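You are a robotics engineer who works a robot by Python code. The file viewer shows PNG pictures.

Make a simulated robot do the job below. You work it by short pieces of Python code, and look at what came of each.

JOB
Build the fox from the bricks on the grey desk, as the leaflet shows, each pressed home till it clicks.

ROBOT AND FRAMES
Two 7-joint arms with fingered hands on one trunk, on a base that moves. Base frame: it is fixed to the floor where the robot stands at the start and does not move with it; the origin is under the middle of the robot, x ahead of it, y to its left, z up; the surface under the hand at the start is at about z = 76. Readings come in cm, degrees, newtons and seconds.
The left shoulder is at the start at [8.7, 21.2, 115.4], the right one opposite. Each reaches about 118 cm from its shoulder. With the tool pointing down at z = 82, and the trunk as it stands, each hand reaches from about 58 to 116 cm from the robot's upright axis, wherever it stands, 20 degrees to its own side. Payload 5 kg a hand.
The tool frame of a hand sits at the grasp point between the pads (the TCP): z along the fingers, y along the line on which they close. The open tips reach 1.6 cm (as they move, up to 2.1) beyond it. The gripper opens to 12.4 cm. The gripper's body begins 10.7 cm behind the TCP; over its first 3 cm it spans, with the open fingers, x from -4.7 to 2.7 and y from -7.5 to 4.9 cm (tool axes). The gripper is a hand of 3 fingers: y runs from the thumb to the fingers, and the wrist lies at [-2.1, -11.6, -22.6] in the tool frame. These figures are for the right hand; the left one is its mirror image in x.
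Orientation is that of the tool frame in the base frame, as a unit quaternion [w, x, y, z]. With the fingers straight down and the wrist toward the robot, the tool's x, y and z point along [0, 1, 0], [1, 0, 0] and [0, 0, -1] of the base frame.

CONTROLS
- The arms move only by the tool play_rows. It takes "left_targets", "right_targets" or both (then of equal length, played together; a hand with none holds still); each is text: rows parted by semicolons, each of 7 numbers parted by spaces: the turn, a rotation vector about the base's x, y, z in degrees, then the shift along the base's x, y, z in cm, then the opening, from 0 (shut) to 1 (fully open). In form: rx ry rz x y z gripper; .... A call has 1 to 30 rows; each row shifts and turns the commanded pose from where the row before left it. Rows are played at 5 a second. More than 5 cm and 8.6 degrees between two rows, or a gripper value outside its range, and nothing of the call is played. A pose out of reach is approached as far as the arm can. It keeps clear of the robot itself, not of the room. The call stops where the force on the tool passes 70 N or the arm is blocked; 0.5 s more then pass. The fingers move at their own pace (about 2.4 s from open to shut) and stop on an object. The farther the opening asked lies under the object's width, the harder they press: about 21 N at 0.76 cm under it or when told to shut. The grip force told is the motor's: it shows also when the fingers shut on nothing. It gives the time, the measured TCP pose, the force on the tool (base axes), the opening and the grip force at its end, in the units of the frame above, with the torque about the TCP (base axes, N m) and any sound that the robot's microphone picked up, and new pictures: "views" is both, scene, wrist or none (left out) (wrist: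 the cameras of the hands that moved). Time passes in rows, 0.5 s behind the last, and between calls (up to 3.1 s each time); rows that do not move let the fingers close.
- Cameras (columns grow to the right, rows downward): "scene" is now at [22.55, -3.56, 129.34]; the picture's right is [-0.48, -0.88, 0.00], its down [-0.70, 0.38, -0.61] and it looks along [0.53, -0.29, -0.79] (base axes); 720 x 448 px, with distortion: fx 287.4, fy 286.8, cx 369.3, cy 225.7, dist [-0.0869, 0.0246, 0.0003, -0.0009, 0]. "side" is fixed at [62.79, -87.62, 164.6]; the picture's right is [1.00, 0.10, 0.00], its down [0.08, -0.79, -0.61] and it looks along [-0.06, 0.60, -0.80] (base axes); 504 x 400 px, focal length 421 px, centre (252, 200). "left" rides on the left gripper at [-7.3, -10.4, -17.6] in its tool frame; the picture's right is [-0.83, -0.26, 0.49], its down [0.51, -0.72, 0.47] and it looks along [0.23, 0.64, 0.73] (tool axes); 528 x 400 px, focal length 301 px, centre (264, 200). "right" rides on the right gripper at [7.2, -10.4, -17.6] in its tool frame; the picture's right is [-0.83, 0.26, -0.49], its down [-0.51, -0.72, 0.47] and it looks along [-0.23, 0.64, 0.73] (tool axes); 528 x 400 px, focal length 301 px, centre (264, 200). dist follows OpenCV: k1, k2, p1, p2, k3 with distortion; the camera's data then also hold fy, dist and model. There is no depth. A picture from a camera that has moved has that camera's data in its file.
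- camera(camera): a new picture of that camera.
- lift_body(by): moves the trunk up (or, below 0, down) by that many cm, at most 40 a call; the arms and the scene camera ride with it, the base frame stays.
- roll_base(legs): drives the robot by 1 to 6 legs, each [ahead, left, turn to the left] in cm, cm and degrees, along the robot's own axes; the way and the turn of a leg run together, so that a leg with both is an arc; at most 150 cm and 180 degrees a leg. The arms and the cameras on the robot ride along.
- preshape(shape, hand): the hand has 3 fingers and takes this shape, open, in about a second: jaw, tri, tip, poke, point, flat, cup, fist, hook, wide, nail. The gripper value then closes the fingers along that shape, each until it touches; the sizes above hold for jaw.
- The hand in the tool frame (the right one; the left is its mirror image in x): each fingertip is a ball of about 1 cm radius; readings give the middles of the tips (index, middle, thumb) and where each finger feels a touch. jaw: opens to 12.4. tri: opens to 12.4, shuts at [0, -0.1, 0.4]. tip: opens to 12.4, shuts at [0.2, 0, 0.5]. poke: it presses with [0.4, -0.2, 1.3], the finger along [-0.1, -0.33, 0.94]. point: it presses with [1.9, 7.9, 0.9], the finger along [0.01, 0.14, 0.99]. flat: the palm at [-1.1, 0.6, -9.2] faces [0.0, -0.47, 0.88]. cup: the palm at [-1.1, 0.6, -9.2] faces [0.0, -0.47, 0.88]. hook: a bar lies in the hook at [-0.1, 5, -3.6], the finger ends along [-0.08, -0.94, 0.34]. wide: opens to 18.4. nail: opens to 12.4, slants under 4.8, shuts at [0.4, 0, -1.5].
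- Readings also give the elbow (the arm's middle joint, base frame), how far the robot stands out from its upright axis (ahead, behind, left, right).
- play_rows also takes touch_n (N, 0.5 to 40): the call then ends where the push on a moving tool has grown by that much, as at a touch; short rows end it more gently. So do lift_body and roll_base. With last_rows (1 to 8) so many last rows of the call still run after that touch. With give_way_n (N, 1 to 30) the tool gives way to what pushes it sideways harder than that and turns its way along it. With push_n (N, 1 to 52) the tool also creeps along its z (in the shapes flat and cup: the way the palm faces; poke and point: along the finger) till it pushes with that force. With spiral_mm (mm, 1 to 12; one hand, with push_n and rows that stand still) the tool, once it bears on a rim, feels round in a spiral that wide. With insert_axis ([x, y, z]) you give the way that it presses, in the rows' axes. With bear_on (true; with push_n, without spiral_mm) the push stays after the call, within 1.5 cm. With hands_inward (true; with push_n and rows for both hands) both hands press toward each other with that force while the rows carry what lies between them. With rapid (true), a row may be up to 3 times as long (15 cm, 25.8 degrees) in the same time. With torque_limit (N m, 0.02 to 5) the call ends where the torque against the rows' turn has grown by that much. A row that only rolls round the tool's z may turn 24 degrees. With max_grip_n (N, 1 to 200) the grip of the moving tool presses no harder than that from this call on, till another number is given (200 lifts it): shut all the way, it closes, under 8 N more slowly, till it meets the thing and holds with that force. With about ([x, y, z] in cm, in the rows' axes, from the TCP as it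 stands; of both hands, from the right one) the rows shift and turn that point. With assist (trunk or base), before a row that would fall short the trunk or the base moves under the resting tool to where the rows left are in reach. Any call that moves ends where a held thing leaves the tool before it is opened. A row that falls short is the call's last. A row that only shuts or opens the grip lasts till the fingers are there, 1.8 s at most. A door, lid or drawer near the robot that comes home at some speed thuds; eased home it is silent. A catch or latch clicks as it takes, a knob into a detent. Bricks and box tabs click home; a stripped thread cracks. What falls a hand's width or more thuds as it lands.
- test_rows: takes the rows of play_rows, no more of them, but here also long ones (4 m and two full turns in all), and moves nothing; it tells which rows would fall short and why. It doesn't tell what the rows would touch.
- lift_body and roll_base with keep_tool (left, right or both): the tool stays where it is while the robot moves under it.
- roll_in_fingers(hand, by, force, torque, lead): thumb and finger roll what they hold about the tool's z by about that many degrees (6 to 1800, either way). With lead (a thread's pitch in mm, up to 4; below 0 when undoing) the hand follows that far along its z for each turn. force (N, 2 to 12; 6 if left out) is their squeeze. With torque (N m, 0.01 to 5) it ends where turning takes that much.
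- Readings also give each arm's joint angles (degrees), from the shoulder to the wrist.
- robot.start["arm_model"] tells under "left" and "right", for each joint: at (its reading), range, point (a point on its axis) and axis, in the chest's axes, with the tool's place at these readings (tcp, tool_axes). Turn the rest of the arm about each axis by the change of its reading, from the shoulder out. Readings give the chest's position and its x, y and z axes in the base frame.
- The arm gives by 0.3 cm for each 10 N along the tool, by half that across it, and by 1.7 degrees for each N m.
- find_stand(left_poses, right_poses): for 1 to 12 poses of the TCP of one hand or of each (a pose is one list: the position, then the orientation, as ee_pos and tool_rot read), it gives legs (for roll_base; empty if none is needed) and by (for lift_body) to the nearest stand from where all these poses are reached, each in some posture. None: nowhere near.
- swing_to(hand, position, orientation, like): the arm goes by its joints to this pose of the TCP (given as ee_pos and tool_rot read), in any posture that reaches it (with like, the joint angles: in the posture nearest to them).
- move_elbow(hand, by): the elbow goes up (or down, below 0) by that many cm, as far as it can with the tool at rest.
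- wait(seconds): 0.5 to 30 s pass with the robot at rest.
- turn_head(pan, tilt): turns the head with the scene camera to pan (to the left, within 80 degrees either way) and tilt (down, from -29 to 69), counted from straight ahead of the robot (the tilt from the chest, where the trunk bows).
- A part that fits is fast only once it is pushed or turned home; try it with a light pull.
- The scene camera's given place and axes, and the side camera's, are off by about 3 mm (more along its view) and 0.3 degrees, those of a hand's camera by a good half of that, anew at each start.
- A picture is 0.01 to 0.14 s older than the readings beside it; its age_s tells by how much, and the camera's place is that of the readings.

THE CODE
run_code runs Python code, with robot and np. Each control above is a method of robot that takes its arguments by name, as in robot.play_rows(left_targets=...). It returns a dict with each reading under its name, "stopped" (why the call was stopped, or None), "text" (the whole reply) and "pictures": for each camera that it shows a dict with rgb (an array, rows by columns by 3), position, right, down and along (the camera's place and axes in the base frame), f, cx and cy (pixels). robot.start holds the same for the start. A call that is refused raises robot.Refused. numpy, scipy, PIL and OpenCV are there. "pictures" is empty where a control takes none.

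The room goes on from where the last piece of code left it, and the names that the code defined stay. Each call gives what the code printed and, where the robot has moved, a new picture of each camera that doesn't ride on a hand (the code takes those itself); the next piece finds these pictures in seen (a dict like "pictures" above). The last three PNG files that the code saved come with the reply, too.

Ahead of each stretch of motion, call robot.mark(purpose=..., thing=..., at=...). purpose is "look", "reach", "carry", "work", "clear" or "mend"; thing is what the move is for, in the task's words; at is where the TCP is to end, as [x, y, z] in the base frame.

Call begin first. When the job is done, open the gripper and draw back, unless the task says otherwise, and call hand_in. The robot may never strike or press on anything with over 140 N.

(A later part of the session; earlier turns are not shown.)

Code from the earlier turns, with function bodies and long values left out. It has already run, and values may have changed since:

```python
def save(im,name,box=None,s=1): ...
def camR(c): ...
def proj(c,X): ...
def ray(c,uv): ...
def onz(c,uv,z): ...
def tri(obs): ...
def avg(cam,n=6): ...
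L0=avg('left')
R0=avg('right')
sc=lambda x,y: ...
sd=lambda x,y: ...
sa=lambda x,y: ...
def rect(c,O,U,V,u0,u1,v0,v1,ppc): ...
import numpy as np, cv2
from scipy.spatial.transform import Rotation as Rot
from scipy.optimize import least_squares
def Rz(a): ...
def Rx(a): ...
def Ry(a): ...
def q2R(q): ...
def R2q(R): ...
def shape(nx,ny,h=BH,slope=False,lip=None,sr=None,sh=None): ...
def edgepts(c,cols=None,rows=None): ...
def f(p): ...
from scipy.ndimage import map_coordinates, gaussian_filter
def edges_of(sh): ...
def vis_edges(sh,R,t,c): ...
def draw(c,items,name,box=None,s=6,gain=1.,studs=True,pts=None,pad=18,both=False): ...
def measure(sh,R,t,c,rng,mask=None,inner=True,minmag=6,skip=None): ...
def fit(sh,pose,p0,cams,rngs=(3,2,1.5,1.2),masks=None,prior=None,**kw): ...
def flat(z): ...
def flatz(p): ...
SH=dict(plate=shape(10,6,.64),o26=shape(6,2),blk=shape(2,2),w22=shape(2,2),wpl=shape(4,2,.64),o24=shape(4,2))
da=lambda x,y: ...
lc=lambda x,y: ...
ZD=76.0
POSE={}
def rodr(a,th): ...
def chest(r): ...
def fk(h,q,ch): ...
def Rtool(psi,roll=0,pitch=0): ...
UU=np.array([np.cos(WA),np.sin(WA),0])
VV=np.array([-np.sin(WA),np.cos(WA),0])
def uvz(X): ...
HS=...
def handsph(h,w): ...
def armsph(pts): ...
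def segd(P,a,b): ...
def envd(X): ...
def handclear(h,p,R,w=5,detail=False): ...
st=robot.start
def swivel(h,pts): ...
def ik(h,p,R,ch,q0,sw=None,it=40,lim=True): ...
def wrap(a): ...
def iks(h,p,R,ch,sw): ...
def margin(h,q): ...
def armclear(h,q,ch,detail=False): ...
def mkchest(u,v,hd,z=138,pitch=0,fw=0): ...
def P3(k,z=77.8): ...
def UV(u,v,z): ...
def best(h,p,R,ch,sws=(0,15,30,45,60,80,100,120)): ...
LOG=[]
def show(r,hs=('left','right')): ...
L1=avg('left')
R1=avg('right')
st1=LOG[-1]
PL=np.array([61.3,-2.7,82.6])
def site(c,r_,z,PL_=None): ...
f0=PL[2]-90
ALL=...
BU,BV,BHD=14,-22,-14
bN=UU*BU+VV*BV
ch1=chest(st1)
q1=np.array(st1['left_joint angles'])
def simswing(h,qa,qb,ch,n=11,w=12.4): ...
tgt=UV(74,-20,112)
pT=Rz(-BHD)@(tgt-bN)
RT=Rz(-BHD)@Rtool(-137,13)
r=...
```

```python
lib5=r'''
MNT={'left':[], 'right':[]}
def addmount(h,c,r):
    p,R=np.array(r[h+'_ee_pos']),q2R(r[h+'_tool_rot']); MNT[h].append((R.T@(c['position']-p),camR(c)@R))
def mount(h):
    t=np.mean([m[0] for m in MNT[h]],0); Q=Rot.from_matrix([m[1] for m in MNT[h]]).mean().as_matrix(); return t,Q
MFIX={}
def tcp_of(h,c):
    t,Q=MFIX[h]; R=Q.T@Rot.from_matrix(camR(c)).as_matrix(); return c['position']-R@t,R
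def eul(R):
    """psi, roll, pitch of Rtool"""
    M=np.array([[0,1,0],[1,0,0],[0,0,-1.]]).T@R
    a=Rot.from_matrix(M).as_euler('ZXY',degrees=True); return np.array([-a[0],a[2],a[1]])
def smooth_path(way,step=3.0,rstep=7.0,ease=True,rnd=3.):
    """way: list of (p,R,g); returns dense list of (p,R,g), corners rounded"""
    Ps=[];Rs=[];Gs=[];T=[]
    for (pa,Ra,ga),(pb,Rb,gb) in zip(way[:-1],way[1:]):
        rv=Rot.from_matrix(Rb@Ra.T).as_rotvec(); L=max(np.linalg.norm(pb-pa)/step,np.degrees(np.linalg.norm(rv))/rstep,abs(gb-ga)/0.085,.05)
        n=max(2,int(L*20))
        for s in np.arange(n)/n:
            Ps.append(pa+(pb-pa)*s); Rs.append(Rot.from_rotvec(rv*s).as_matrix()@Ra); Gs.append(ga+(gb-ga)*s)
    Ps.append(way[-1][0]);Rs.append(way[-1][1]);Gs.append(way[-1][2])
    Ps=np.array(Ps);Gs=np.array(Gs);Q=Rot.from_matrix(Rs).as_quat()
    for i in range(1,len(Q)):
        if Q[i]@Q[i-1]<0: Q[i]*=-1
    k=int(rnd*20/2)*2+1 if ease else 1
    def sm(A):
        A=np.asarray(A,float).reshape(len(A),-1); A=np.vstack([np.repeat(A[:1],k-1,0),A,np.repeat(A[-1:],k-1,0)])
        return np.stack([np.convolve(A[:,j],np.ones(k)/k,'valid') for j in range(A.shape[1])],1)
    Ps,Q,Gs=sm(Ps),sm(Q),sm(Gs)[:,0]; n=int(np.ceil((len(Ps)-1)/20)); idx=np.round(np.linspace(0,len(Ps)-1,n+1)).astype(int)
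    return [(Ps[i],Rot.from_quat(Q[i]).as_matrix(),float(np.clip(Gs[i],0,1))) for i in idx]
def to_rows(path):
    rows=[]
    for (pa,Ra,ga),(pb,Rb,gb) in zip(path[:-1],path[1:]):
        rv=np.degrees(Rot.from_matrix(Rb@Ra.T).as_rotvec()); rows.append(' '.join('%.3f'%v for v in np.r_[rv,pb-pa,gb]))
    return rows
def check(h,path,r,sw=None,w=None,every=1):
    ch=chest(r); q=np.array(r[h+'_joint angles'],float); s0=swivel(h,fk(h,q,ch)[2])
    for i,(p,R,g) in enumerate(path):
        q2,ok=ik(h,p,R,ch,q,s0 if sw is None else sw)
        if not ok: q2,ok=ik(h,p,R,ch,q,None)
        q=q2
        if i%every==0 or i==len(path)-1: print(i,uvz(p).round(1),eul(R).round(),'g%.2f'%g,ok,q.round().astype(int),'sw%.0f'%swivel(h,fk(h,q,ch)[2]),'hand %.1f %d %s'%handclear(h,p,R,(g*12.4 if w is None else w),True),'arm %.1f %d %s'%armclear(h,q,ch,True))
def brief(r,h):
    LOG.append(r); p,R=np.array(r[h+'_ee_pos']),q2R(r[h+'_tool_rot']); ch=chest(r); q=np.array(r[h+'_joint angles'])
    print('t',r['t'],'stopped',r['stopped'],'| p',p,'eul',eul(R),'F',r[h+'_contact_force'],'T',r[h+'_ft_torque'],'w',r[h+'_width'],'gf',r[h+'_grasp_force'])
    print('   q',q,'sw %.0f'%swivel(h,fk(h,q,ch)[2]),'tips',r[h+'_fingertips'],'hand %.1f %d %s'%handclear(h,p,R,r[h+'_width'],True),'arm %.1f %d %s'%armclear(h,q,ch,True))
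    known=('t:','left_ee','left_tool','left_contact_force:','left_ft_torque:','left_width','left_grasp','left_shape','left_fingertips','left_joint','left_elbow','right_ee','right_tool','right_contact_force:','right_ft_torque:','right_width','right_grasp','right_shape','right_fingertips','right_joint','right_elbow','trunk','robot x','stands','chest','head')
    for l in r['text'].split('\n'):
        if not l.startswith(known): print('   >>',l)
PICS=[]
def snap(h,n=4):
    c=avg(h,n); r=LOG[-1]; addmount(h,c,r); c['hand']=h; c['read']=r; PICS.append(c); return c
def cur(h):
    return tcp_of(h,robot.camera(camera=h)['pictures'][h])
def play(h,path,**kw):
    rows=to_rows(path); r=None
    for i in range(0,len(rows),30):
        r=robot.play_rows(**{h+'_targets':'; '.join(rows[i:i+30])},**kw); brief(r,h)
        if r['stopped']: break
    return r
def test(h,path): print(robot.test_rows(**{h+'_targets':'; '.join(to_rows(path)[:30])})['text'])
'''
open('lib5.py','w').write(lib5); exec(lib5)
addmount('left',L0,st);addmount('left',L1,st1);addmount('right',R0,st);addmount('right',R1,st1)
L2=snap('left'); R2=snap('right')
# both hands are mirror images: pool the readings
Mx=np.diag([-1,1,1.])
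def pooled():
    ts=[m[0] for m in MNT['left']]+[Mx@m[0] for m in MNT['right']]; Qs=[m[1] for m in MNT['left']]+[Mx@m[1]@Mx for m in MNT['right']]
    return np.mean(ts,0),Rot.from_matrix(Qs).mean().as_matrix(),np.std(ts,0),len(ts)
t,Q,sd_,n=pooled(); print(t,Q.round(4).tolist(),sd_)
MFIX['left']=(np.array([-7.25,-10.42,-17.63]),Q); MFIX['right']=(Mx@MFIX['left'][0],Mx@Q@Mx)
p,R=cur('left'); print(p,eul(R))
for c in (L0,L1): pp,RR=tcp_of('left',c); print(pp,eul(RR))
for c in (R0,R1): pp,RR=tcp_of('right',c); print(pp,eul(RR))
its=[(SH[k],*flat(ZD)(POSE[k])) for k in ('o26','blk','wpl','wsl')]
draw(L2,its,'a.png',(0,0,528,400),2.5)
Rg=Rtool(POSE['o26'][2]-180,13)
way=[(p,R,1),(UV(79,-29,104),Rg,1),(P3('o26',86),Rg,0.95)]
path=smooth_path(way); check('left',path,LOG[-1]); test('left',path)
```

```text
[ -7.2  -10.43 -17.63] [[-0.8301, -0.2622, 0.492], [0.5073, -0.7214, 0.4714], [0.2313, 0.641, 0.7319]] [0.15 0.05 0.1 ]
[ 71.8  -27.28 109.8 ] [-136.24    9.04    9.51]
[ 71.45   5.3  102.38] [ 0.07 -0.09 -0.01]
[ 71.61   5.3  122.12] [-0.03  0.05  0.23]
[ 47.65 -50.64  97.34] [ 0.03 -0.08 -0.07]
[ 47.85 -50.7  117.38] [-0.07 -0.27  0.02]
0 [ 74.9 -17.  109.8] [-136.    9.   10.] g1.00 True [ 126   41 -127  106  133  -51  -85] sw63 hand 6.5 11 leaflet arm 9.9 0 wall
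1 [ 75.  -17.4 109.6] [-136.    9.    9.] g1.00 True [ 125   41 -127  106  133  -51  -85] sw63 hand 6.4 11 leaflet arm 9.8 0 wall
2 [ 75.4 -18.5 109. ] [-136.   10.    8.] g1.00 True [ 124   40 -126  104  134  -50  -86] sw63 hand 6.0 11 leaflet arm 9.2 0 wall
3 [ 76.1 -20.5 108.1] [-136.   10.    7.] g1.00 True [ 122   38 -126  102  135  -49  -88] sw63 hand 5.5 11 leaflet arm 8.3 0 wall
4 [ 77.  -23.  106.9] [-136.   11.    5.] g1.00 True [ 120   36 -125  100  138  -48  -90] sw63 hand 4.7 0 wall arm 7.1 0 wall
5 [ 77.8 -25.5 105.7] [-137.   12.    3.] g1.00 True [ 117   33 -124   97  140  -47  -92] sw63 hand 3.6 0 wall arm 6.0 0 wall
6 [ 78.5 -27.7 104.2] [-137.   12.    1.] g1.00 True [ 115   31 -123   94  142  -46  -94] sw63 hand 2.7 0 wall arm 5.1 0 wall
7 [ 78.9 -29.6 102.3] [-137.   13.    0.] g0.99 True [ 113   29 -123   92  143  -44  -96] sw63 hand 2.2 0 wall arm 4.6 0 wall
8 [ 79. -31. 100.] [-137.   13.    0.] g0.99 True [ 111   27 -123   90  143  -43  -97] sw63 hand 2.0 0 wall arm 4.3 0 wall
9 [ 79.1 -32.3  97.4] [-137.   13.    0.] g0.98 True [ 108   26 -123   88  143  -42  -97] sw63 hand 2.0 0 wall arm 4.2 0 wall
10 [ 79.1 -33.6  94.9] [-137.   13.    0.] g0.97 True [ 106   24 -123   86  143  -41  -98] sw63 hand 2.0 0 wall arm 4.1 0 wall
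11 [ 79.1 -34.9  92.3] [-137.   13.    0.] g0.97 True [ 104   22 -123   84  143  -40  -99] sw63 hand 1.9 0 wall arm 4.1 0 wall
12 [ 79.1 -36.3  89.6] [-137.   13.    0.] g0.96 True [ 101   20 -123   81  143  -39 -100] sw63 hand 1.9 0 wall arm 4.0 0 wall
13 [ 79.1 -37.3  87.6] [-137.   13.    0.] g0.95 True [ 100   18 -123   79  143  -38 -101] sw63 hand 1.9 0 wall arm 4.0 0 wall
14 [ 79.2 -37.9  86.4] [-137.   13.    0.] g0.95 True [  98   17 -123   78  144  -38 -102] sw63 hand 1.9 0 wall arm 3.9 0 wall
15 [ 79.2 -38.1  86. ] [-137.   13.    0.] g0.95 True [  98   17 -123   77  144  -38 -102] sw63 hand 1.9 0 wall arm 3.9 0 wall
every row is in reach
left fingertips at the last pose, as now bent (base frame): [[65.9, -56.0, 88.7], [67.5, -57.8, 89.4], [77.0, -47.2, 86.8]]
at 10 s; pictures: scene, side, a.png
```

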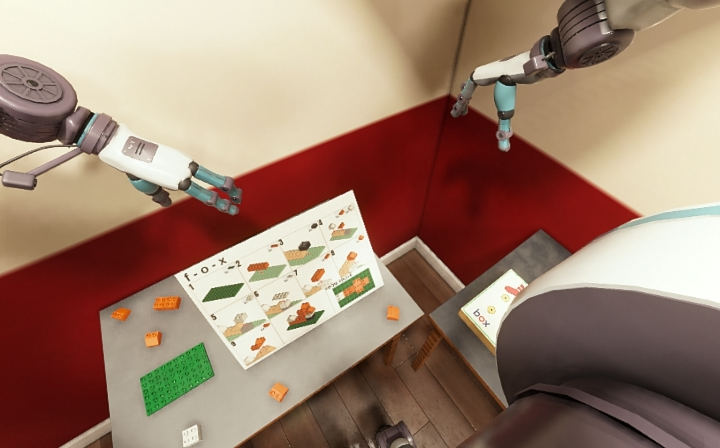

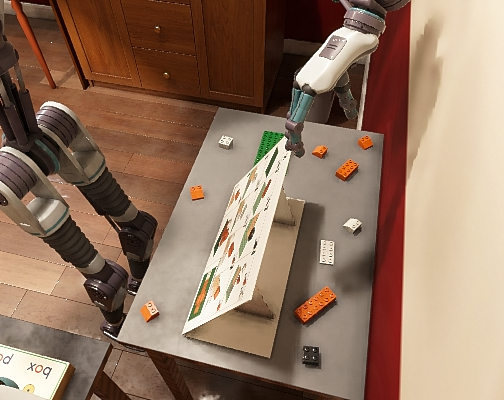

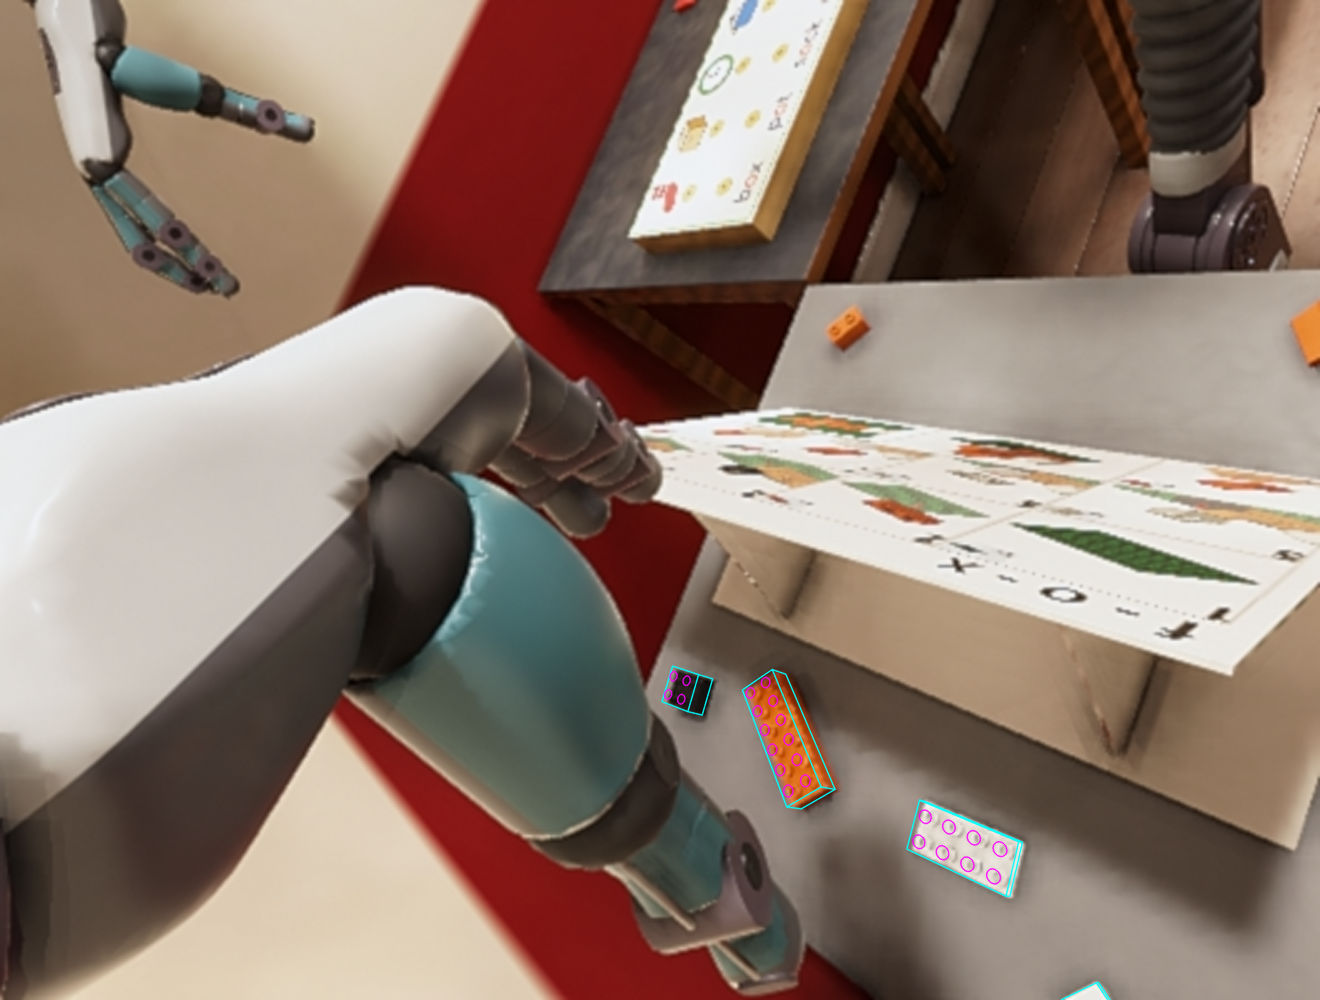

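```python
def tcp_of(h,c):
    t,Q=MFIX[h]; R=Rot.from_matrix(camR(c)).as_matrix().T@Q; return c['position']-R@t,R
p,R=cur('left'); print(p,eul(R),eul(q2R(LOG[-1]['left_tool_rot'])))
def overlay(c,r,hs,s,name,box=None):
    im=np.ascontiguousarray(cv2.resize(c['rgb'],None,fx=s,fy=s,interpolation=cv2.INTER_CUBIC)); ch=chest(r)
    for h in hs:
        p,R,pts,axs=fk(h,r[h+'_joint angles'],ch); p=np.array(r[h+'_ee_pos'])
        C,rr_=handsph(h,r[h+'_width']); C=np.vstack([C,r[h+'_fingertips']])@R.T+p; C2,r2=armsph(pts)
        for X,rr in zip(np.vstack([C,C2]),np.r_[rr_,1,1,1,r2]):
            v=X-c['position']; d=np.linalg.norm(v); v/=d
            if v@c['along']<.35 or d<rr*1.3: continue
            a=np.cross(v,[0,1,0.1]);a/=np.linalg.norm(a);b=np.cross(v,a); th=np.linspace(0,6.29,30)
            cv2.polylines(im,[(proj(c,X+rr*(np.outer(np.cos(th),a)+np.outer(np.sin(th),b)))*s).astype(np.int32)],True,(0,255,0),1,cv2.LINE_AA)
    if box: im=im[box[1]*s:box[3]*s,box[0]*s:box[2]*s]
    save(im,name)
S2=avg('scene'); overlay(S2,LOG[-1],['left'],5,'a.png',(0,30,260,240))
for k in ('o26','blk','wpl'):
    pp,inf=fit(SH[k],flat(ZD),POSE[k],[L2],rngs=(2,1.5,1.2)); print(k,pp,POSE[k],inf['n'],inf['med'],inf['sd'])
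way=[(p,R,1),(UV(78.3,-30,104),Rg,1),(UV(78.8,-36,91),Rg,0.95)]
path=smooth_path(way); check('left',path,LOG[-1],every=2); test('left',path)
```

```text
[ 70.34 -30.05 112.03] [-136.99   13.09    0.03] [-136.99   13.27    0.01]
o26 [ 72.98 -48.29  42.83] [ 73.05 -48.8   43.14] 90 0.2 [0.02 0.02 0.32]
blk [ 72.07 -59.17  -4.06] [ 72.05 -59.75  -1.  ] 27 0.15 [0.04 0.06 1.99]
wpl [ 75.78 -34.62  86.66] [ 75.84 -34.76  87.33] 86 0.18 [0.01 0.02 0.31]
0 [ 73.9 -19.9 112. ] [-137.   13.    0.] g1.00 True [ 127   42 -128  106  146  -48  -96] sw63 hand 7.2 0 wall arm 9.8 0 wall
2 [ 74.4 -21.2 111. ] [-137.   13.    0.] g1.00 True [ 125   40 -127  104  145  -48  -95] sw63 hand 6.6 0 wall arm 9.2 0 wall
4 [ 76.1 -25.  108. ] [-137.   13.    0.] g1.00 True [ 120   36 -125  100  144  -46  -95] sw63 hand 5.0 0 wall arm 7.4 0 wall
6 [ 77.8 -29.  104.4] [-137.   13.    0.] g1.00 True [ 115   31 -123   95  144  -44  -95] sw63 hand 3.3 0 wall arm 5.6 0 wall
8 [ 78.5 -31.9  99.9] [-137.   13.    0.] g0.98 True [ 111   27 -123   91  143  -42  -96] sw63 hand 2.6 0 wall arm 4.8 0 wall
10 [ 78.7 -34.3  94.7] [-137.   13.    0.] g0.96 True [ 106   23 -123   87  143  -40  -97] sw63 hand 2.4 0 wall arm 4.5 0 wall
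12 [ 78.8 -35.8  91.4] [-137.   13.    0.] g0.95 True [ 103   21 -123   83  143  -39  -99] sw63 hand 2.3 0 wall arm 4.3 0 wall
13 [ 78.8 -36.   91. ] [-137.   13.    0.] g0.95 True [ 103   21 -123   83  143  -39  -99] sw63 hand 2.2 0 wall arm 4.3 0 wall
every row is in reach
left fingertips at the last pose, as now bent (base frame): [[67.4, -51.2, 90.3], [69.0, -53.1, 90.8], [78.4, -42.0, 90.7]]
at 10 s; pictures: scene, side, a.png
```

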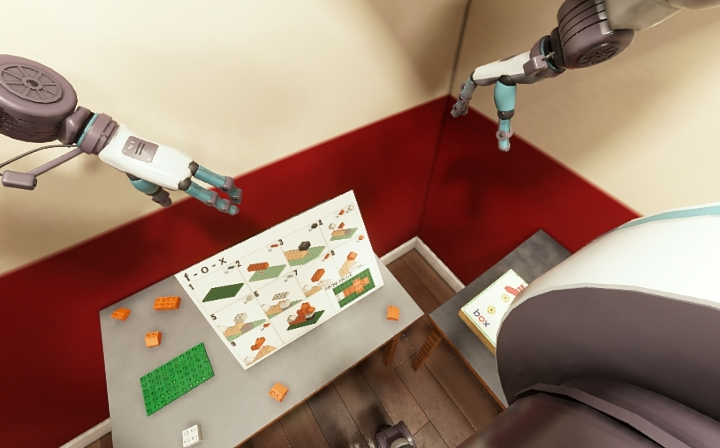

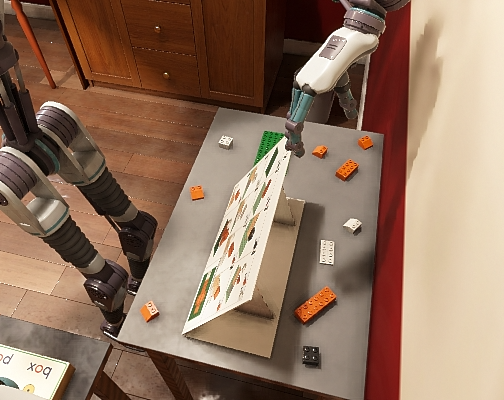

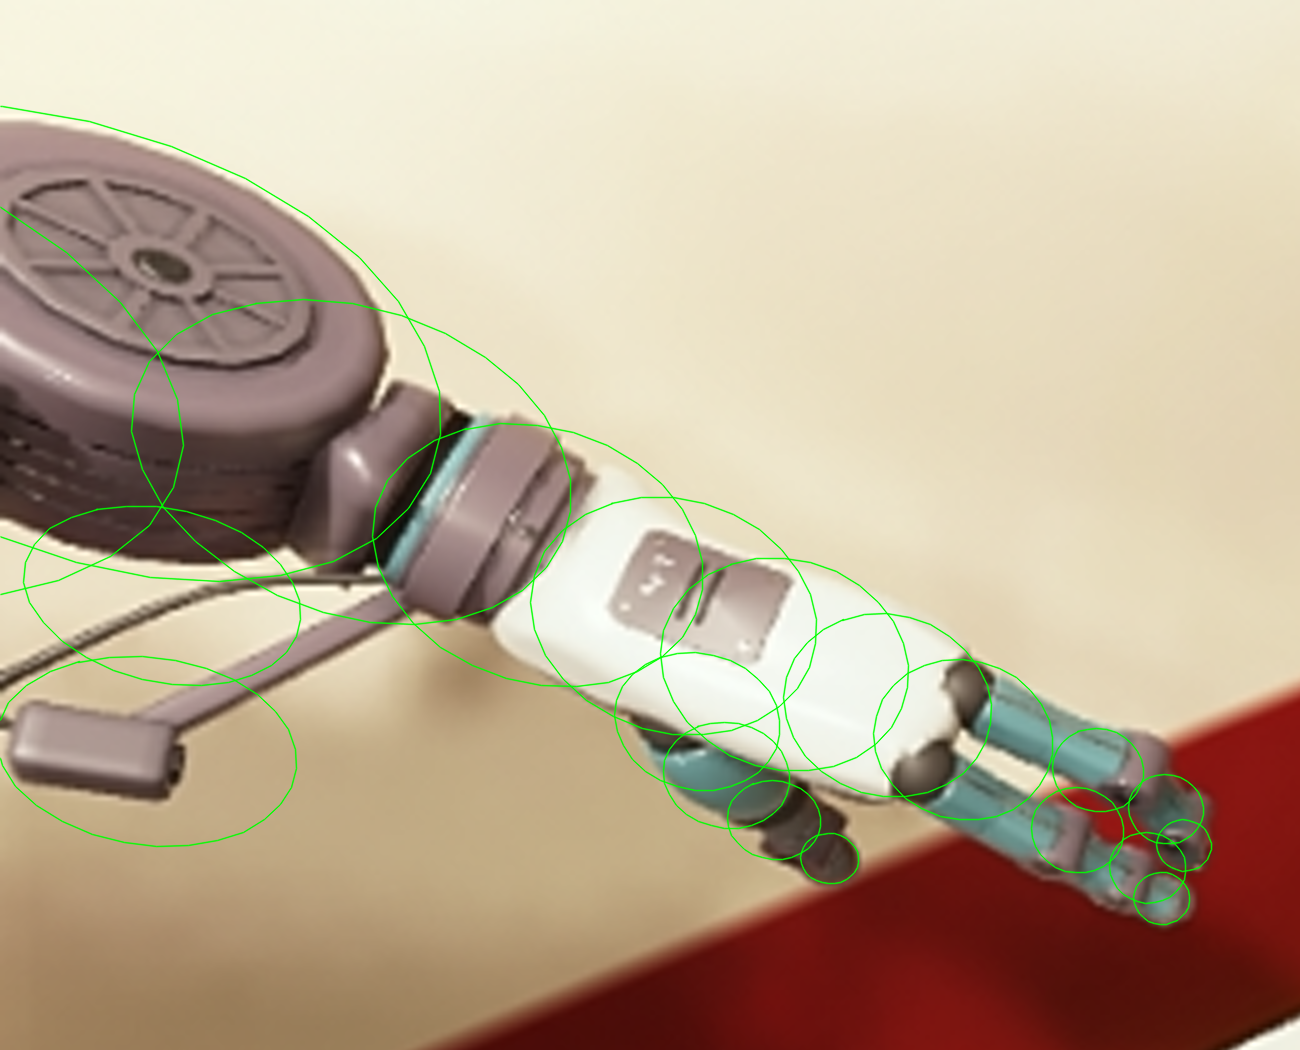

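```python
HS[8]=((7.5,-11.1,-18.4),1.9); HS[9]=((7.9,-12.3,-19.8),1.9)
POSE['o26']=np.array([73.0,-48.5,42.9])
Rg=Rtool(POSE['o26'][2]-180,13)
robot.mark(purpose='reach',thing='orange 2x6 brick',at=P3('o26',78).tolist())
way=[(p,R,1),(UV(78.3,-30,104),Rg,1),(UV(78.8,-35.5,92),Rg,0.95)]
path=smooth_path(way); r=play('left',path)
L3=snap('left'); print(tcp_of('left',L3)[0],path[-1][0],eul(tcp_of('left',L3)[1]))
its=[(SH[k],*flat(ZD)(POSE[k])) for k in ('o26','blk','wpl')]
draw(L3,its,'a.png',(0,0,528,400),2.5)
```

```text
t 13.6 stopped None | p [ 73.2  -46.47  91.94] eul [-136.98   13.12    0.07] F [0.1, 0.0, 0.0] T [0.0, 0.06, 0.01] w 11.68 gf 0.1
   q [ 100.    23.  -117.3   83.6  135.4  -41.8  -94.4] sw 69 tips [[-0.79, 6.95, 0.59], [1.61, 6.88, 0.52], [0.0, -6.94, 0.34]] hand 2.1 0 wall arm 4.2 0 wall
   >> left joints allow a turn about the tool's z of: [130.0, -70.0]
[ 73.12 -46.36  91.86] [ 73.05 -46.19  92.  ] [-137.02   13.08    0.04]
at 14 s; pictures: scene, side, a.png
```

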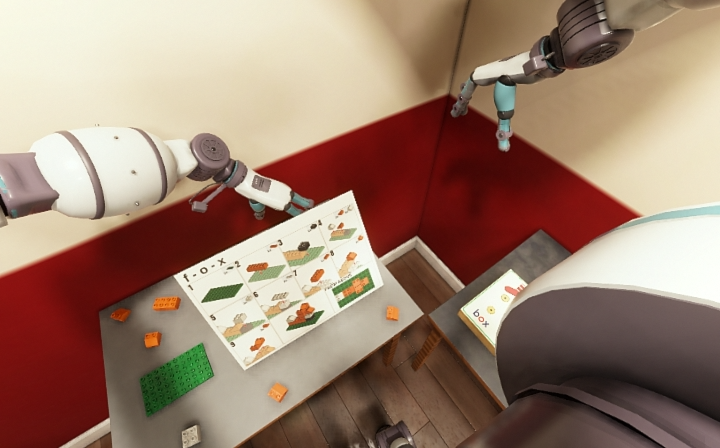

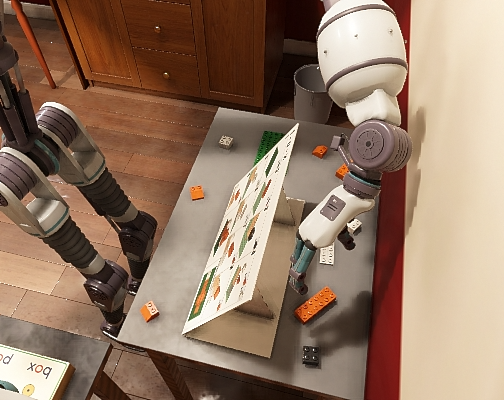

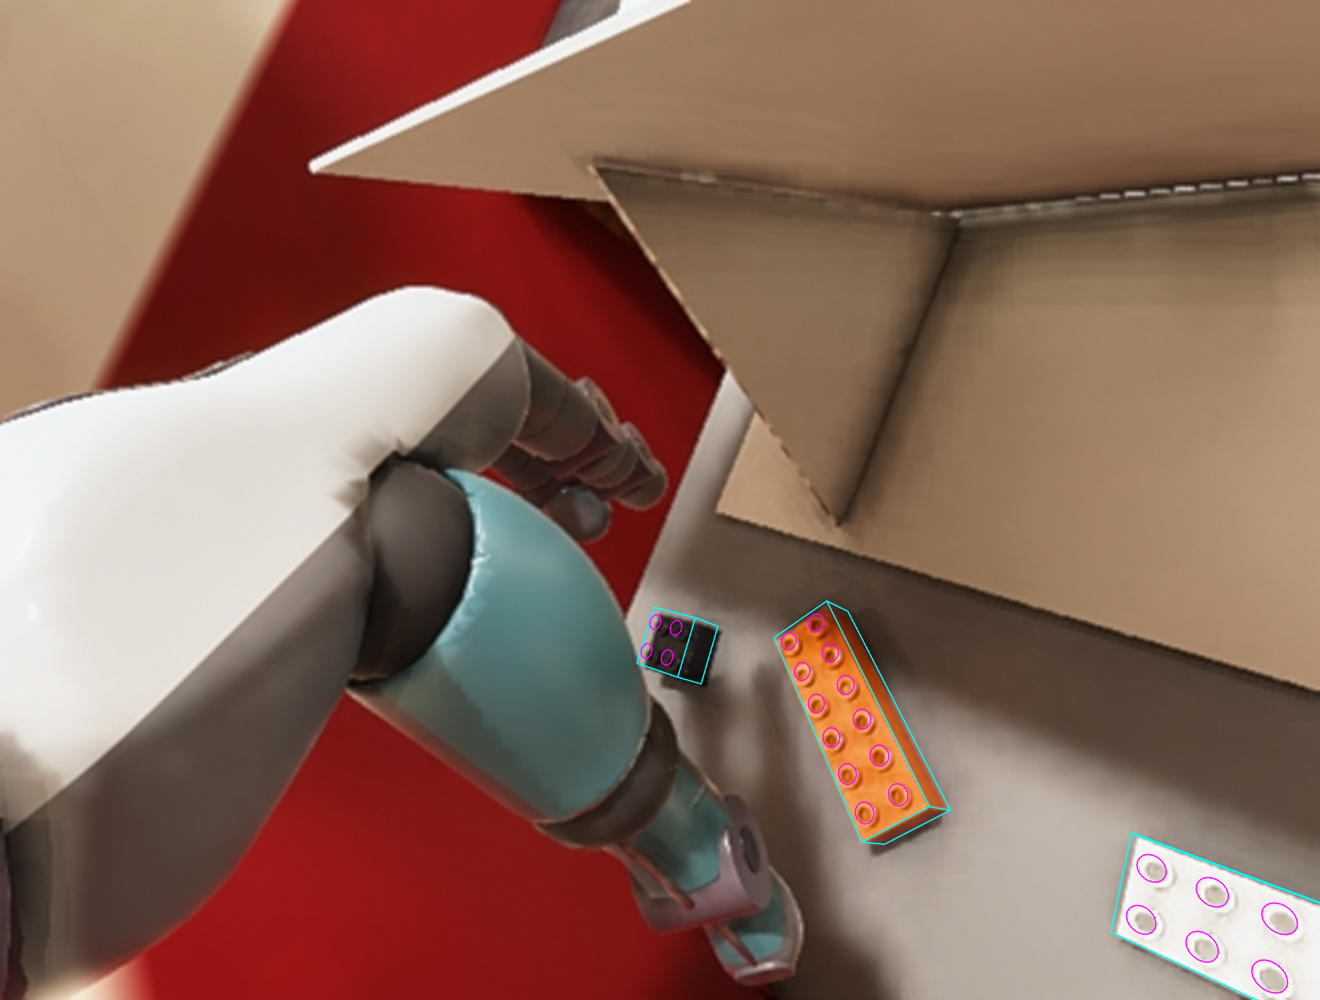

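```python
def armsph(pts):
    sh,el,wr=pts[1],pts[3],pts[5]; C=[];r=[]
    for s in np.linspace(.12,1,9): C.append(wr+(pts[4]+(pts[4]-wr)*0.45-wr)*s); r.append(4.6+2.8*min(1,s*1.9))
    C.append(el); r.append(7.5)
    for s in np.linspace(.2,.9,5): C.append(el+(sh-el)*s); r.append(7)
    return np.array(C),np.array(r)
lib6=r'''
CAL={'left':np.zeros(6),'right':np.zeros(6)}
def calcam(c,d):
    """d: shift (cm) and turn (deg) in the camera's own axes"""
    C=Rot.from_matrix(camR(c)).as_matrix(); C2=Rot.from_rotvec(np.radians(d[3:])).as_matrix().T@C
    o=dict(c); o['position']=c['position']+C.T@d[:3]; o['right'],o['down'],o['along']=C2; return o
def cc(c):
    if '_f' not in c: c['_f']=[gaussian_filter(c['rgb'][:,:,k].astype(float),0.4) for k in range(3)]
    return calcam(c,CAL[c['hand']])
def handmask(c,grow=3):
    """fingers and palm, from the fingertip readings"""
    h=c['hand']; r=c['read']; p,R=tcp_of(h,c); m=np.zeros(c['rgb'].shape[:2],np.uint8); sx=-1 if h=='left' else 1
    tips=np.array(r[h+'_fingertips']); k=cc(c)
    bases=[(.9*sx,4.2,-7),(-1.6*sx,4.2,-7),(0,-4.8,-8)]
    for t_,b_ in zip(tips,bases):
        for s in np.linspace(0,1,10):
            X=R@(t_+(np.array(b_)-t_)*s)+p; d=(X-k['position'])@k['along']; u=proj(k,X)[0]
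            cv2.circle(m,(int(u[0]),int(u[1])),int((1.05+.9*s)*k['f']/d+grow),1,-1)
    poly=np.array([(0,150),(160,110),(205,125),(215,170),(200,200),(250,240),(262,290),(230,345),(140,280),(60,400),(0,400)])
    if h=='right': poly=np.stack([528-poly[:,0],poly[:,1]],1)
    return m
def bundle(obs,h,x0=None,sig=(.17,.17),pic_sig=(.02,.03),zsig=.2,verbose=True,rngs=(2.5,1.5,1.2)):
    """obs: list of (name, picture[, mask]); objects lie on the desk"""
    names=sorted({o[0] for o in obs}); pics=[]
    for o in obs:
        if not any(o[1] is c for c in pics): pics.append(o[1])
    pi=lambda c:[i for i,d in enumerate(pics) if d is c][0]
    x=np.r_[CAL[h],ZD,np.concatenate([POSE[n.split('#')[0]] for n in names]),np.zeros(6*len(pics)),np.zeros(len(names))]; no=7+3*len(names); nd=no+6*len(pics)
    def cam(x,c): return calcam(c,x[:6]+x[no+6*pi(c):no+6*pi(c)+6])
    def ob(x,n): i=7+3*names.index(n); return flat(x[6])(x[i:i+3])
    for rng in rngs:
        A=[]
        for o in obs:
            cc(o[1]); R,t=ob(x,o[0]); k=cam(x,o[1]); sh=SH[o[0].split('#')[0]]
            mm=measure(sh,R,t,k,rng,o[2] if len(o)>2 else None)
            if mm:
                X,U,N,w=[np.array([m[j] for m in mm]) for j in range(4)]
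                hull=cv2.convexHull(proj(k,np.vstack([V for V,_ in sh['F']])@R.T+t).astype(np.float32))
                P_=proj(k,X@R.T+t); sg=np.array([cv2.pointPolygonTest(hull,tuple(map(float,a-n_)),True)-cv2.pointPolygonTest(hull,tuple(map(float,a+n_)),True) for a,n_ in zip(P_,N)])
                on=np.array([abs(cv2.pointPolygonTest(hull,tuple(map(float,a)),True))<.15 for a in P_])
                A.append((o[0],o[1],X,U,N,w,np.sign(sg)*on))
        def res(x):
            out=[]
            for n,c,X,U,N,w,sg in A:
                R,t=ob(x,n); out.append((((proj(cam(x,c),X@R.T+t)-U)*N).sum(1)+sg*x[nd+names.index(n)])*w)
            return out
        def g(x):
            r=np.concatenate(res(x)); s_=.15*rng+.1; r=np.sign(r)*s_*np.sqrt(np.log1p((r/s_)**2))/.45
            return np.r_[r,x[:3]/sig[0],x[3:6]/sig[1],(x[6]-76)/zsig,(x[no:nd].reshape(-1,6)/np.repeat(pic_sig,3)).ravel(),x[nd:]/.4]
        s=least_squares(g,x,x_scale='jac'); x=s.x
    sd=np.sqrt(np.diag(np.linalg.inv(s.jac.T@s.jac)))
    if verbose:
        print('cal',x[:6].round(3).tolist(),'sd',sd[:6],'desk %.3f +- %.3f'%(x[6],sd[6]))
        for i,n in enumerate(names): print(n,x[7+3*i:10+3*i],'sd',sd[7+3*i:10+3*i],'dil %.2f'%x[nd+i])
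        print('med',[(a[0],pi(a[1]),len(r),round(float(np.median(abs(r))),2)) for a,r in zip(A,res(x))])
        print('per picture',np.abs(x[no:nd].reshape(-1,6)).max(0))
    return x[:6],x[6],{n:x[7+3*i:10+3*i] for i,n in enumerate(names)}
'''
open('lib6.py','w').write(lib6); exec(lib6)
for c,r_ in ((L0,st),(L1,st1)): c['hand']='left'; c['read']=r_
for c,r_ in ((R0,st),(R1,st1)): c['hand']='right'; c['read']=r_
POSE['blk']=np.array([72.05,-59.2,-3.]); POSE['wpl']=np.array([75.8,-34.65,86.7])
OBS=[(k,c) for c in (L0,L1) for k in ('plate','o24','slC','slD')]+[('wsl',L1)]+[(k,c) for c in (L2,L3) for k in ('o26','wpl','blk')]
out=bundle(OBS,'left')
CAL['left']=out[0]
draw(cc(L3),[(SH[k],*flat(out[1])(out[2][k])) for k in ('o26','blk')],'a.png',s=8,gain=1.4,pad=8)
draw(cc(L3),[(SH[k],*flat(out[1])(out[2][k])) for k in ('wpl',)],'b.png',s=8,pad=8,both=True)
```

```text
cal [-0.073, -0.101, -0.148, -0.25, -0.014, 0.201] sd [0.15 0.16 0.15 0.08 0.09 0.14] desk 75.748 +- 0.135
blk [ 72.37 -59.58  -0.56] sd [0.18 0.19 0.72] dil -0.43
o24 [81.66 -7.92 52.58] sd [0.19 0.18 0.31] dil -0.24
o26 [ 73.26 -48.61  42.88] sd [0.18 0.18 0.2 ] dil -0.23
plate [61.25 -2.51 82.62] sd [0.18 0.18 0.16] dil -0.13
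slC [ 74.24  -1.27 149.11] sd [0.18 0.18 0.61] dil -0.37
slD [ 87.57   3.38 -53.32] sd [0.19 0.18 0.93] dil -0.17
wpl [ 76.07 -34.6   86.81] sd [0.18 0.17 0.21] dil -0.12
wsl [ 82.31 -26.3  139.73] sd [0.21 0.2  1.11] dil -0.52
med [('plate', 0, 95, 0.07), ('o24', 0, 92, 0.16), ('slC', 0, 74, 0.26), ('slD', 0, 47, 0.08), ('plate', 1, 85, 0.08), ('o24', 1, 69, 0.16), ('slC', 1, 50, 0.15), ('slD', 1, 31, 0.21), ('wsl', 1, 46, 0.14), ('o26', 2, 89, 0.22), ('wpl', 2, 85, 0.22), ('blk', 2, 26, 0.11), ('o26', 3, 169, 0.16), ('wpl', 3, 121, 0.1), ('blk', 3, 50, 0.09)]
per picture [0.01 0.03 0.01 0.08 0.03 0.02]
at 14 s; pictures: a.png, b.png
```

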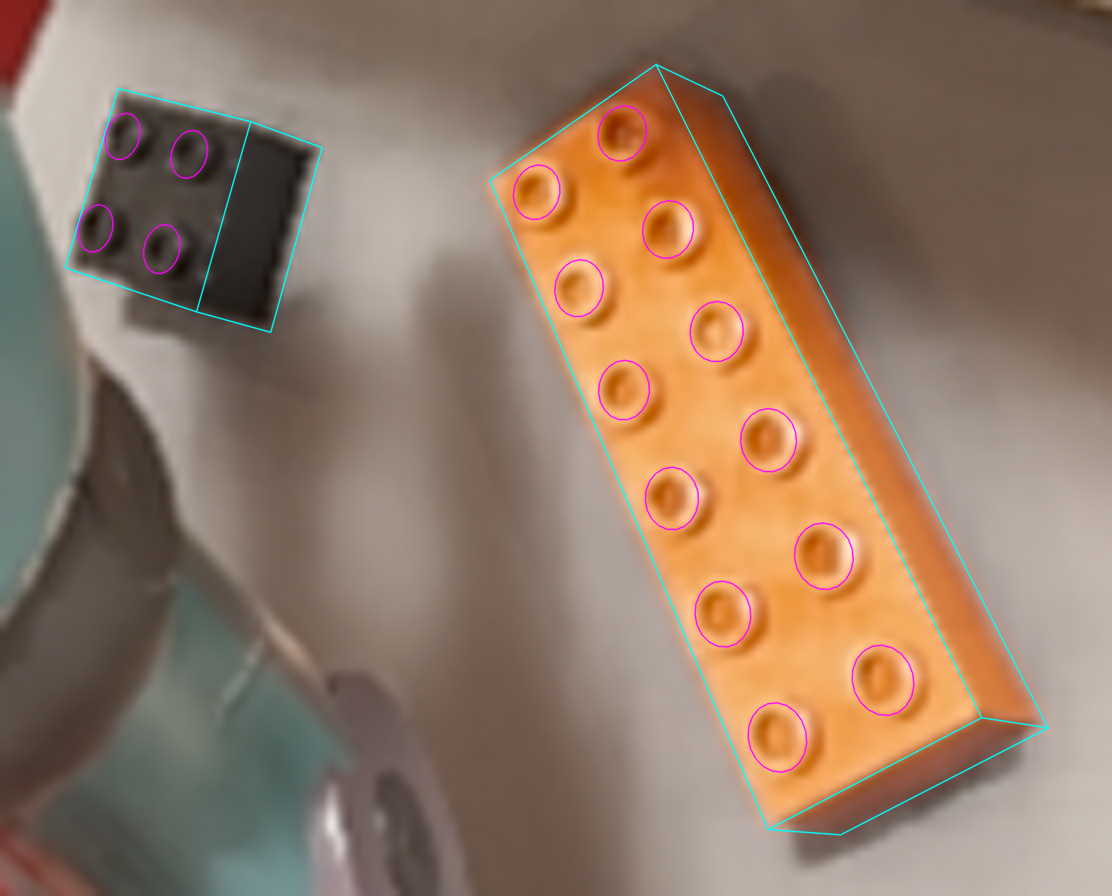

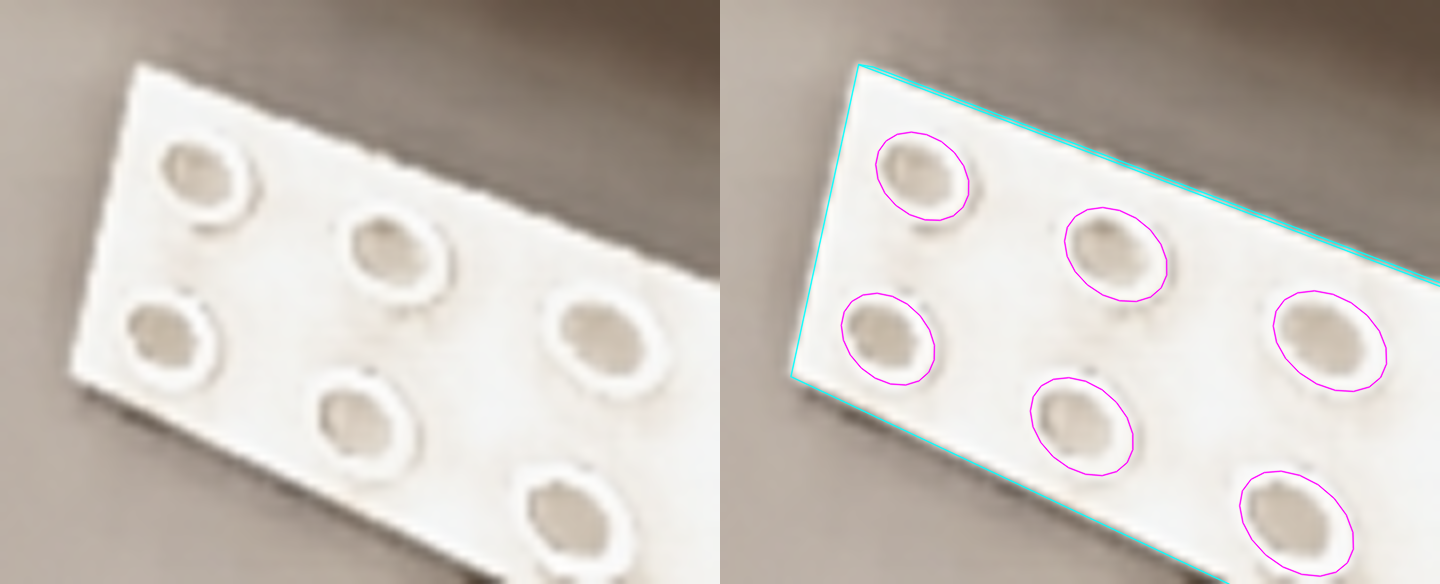

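```python
ZD=75.85
for k in out[2]: POSE[k]=out[2][k].copy()
def refit(k,c,**kw):
    pp,inf=fit(SH[k],flat(ZD),POSE[k],[cc(c)],rngs=kw.pop('rngs',(3,2,1.5,1.2)),**kw); print(k,pp,'was',POSE[k],inf['n'],inf['med'],inf['sd']); return pp
POSE['o26']=refit('o26',L3)
psi=POSE['o26'][2]-180; Rg=Rtool(psi,13); xh=Rtool(psi)[:,0]
p,R=cur('left')
tg=P3('o26',80.6)-0.45*xh
path=smooth_path([(p,R,.95),(tg+[0,0,4],Rg,.91),(tg,Rg,.885)],step=2.5); check('left',path,LOG[-1],sw=74,every=3)
r=play('left',path)
L4=snap('left'); print(tcp_of('left',L4)[0],tg,eul(tcp_of('left',L4)[1]))
def tipdraw(c,im,box,s):
    h=c['hand']; p,R=tcp_of(h,c); k=cc(c)
    for t_ in c['read'][h+'_fingertips']:
        X=R@np.array(t_)+p; v=X-k['position']; v/=np.linalg.norm(v); a=np.cross(v,[0,1,.1]);a/=np.linalg.norm(a);b=np.cross(v,a); th=np.linspace(0,6.29,40)
        cv2.polylines(im,[(((proj(k,X+np.outer(np.cos(th),a)+np.outer(np.sin(th),b))-box[:2])*s-.5)*16).astype(np.int32)],True,(0,255,0),1,cv2.LINE_AA,4)
    return im
def view(c,items,name,box=(170,130,400,400),s=4,gain=1.2):
    im=draw(cc(c),items,None,box,s,gain); save(tipdraw(c,im,box,s),name)
pp=refit('o26',L4,masks=[handmask(L4)])
view(L4,[(SH['o26'],*flat(ZD)(pp))],'a.png')
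```

```text
o26 [ 73.23 -48.59  43.24] was [ 73.26 -48.61  42.88] 169 0.21 [0.01 0.01 0.12]
0 [ 78.9 -35.7  91.9] [-137.   13.    0.] g0.95 True [  96   25 -112   84  129  -45  -91] sw74 hand 2.2 0 wall arm 4.4 0 wall
3 [ 78.9 -36.5  88.6] [-137.   13.    0.] g0.93 True [  94   23 -112   81  129  -43  -92] sw74 hand 2.1 0 wall arm 4.4 0 wall
6 [ 79.  -37.6  82.1] [-137.   13.    0.] g0.89 True [  89   19 -113   75  130  -42  -97] sw74 hand 2.1 0 wall arm 4.4 0 wall
8 [ 79.  -37.6  80.6] [-137.   13.    0.] g0.88 True [  88   19 -113   73  130  -41  -98] sw74 hand 2.1 0 wall arm 4.4 0 wall
t 15.6 stopped None | p [ 72.98 -48.43  80.8 ] eul [-136.98   13.12    0.07] F [0.7, 0.2, 0.1] T [0.0, -0.01, 0.02] w 11.15 gf 0.1
   q [  90.    17.8 -117.    73.1  135.   -39.9 -100.9] sw 70 tips [[-0.77, 6.38, 0.44], [1.49, 6.47, 0.49], [0.01, -6.67, 0.4]] hand 2.0 0 wall arm 4.2 0 wall
   >> left joints allow a turn about the tool's z of: [120.0, -70.0]
[ 73.1  -48.4   80.58] [ 72.92 -48.26  80.6 ] [-136.99   13.09    0.06]
o26 [ 73.35 -48.64  43.2 ] was [ 73.23 -48.59  43.24] 202 0.24 [0.01 0.01 0.11]
at 16 s; pictures: scene, side, a.png
```

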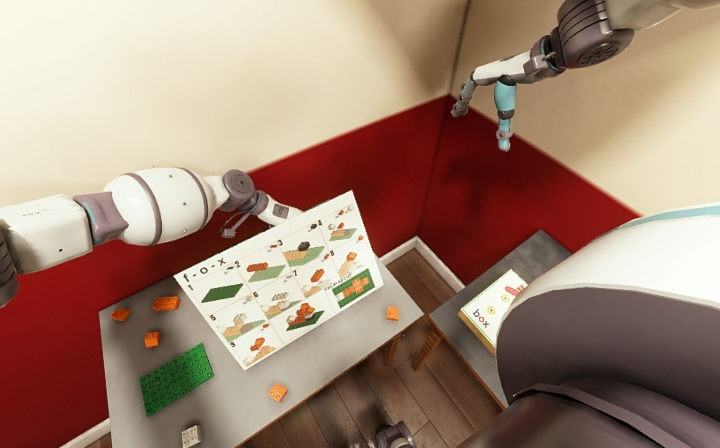

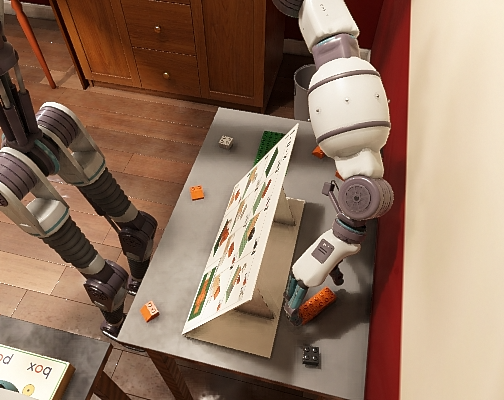

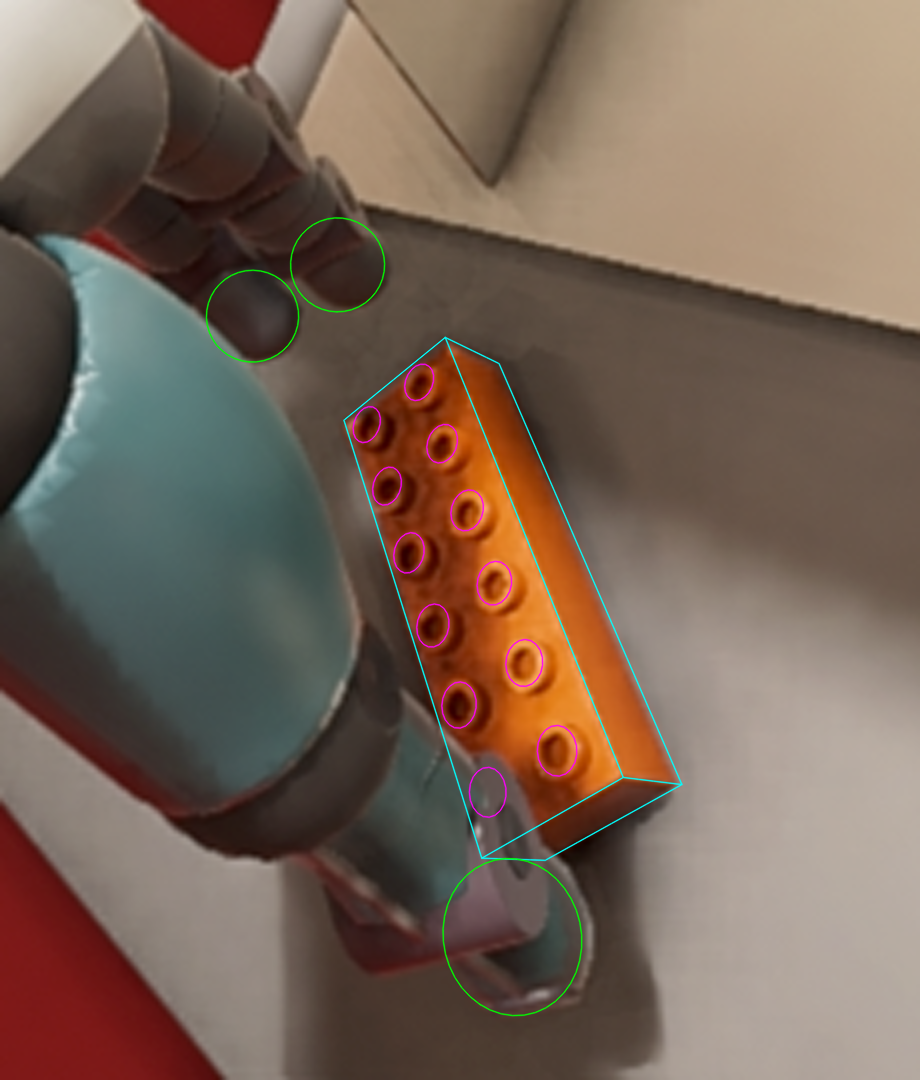

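```python
POSE['o26']=pp; p,R=tcp_of('left',L4)
psi=POSE['o26'][2]-180; Rg=Rtool(psi,13); xh,yh=Rtool(psi)[:,0],Rtool(psi)[:,1]
tg=P3('o26',77.9)-0.45*xh+0.06*yh; print(tg-p)
g=.885
path=[(p,R,g),(np.r_[tg[:2],80.1],Rg,g)]+[(np.r_[tg[:2],z],Rg,g) for z in (79.6,79.1,78.6,78.2,77.9,77.7,77.55,77.4,77.25,77.1,76.95)]
r=play('left',path,touch_n=2.5)
L5=snap('left'); print(tcp_of('left',L5)[0],tg,eul(tcp_of('left',L5)[1]))
pp=refit('o26',L5,masks=[handmask(L5)])
view(L5,[(SH['o26'],*flat(ZD)(pp))],'a.png')
```

```text
[-0.11  0.05 -2.68]
t 18.2 stopped stopped in row 11 (left hand): the force on the tool changed by as much as was asked; the commanded pose now lies on the row's line, as far along as the tool got | p [ 72.77 -48.33  77.57] eul [-136.85   12.8    -0.09] F [0.4, 1.5, 0.8] T [-0.01, 0.0, 0.01] w 11.12 gf 0.0
   q [  86.7   17.  -115.7   70.   133.9  -40.3 -102.2] sw 72 tips [[-0.77, 6.38, 0.44], [1.49, 6.47, 0.49], [0.01, -6.67, 0.4]] hand 1.8 11 stand arm 4.4 0 wall
   >> left joints allow a turn about the tool's z of: [120.0, -70.0]
   >> stopped in row 11 (left hand): the force on the tool changed by as much as was asked; the commanded pose now lies on the row's line, as far along as the tool got
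[ 72.84 -48.3   77.53] [ 73.   -48.35  77.9 ] [-136.79   12.78   -0.08]
o26 [ 73.21 -48.68  42.94] was [ 73.35 -48.64  43.2 ] 131 0.08 [0.01 0.01 0.09]
at 18 s; pictures: scene, side, a.png
```

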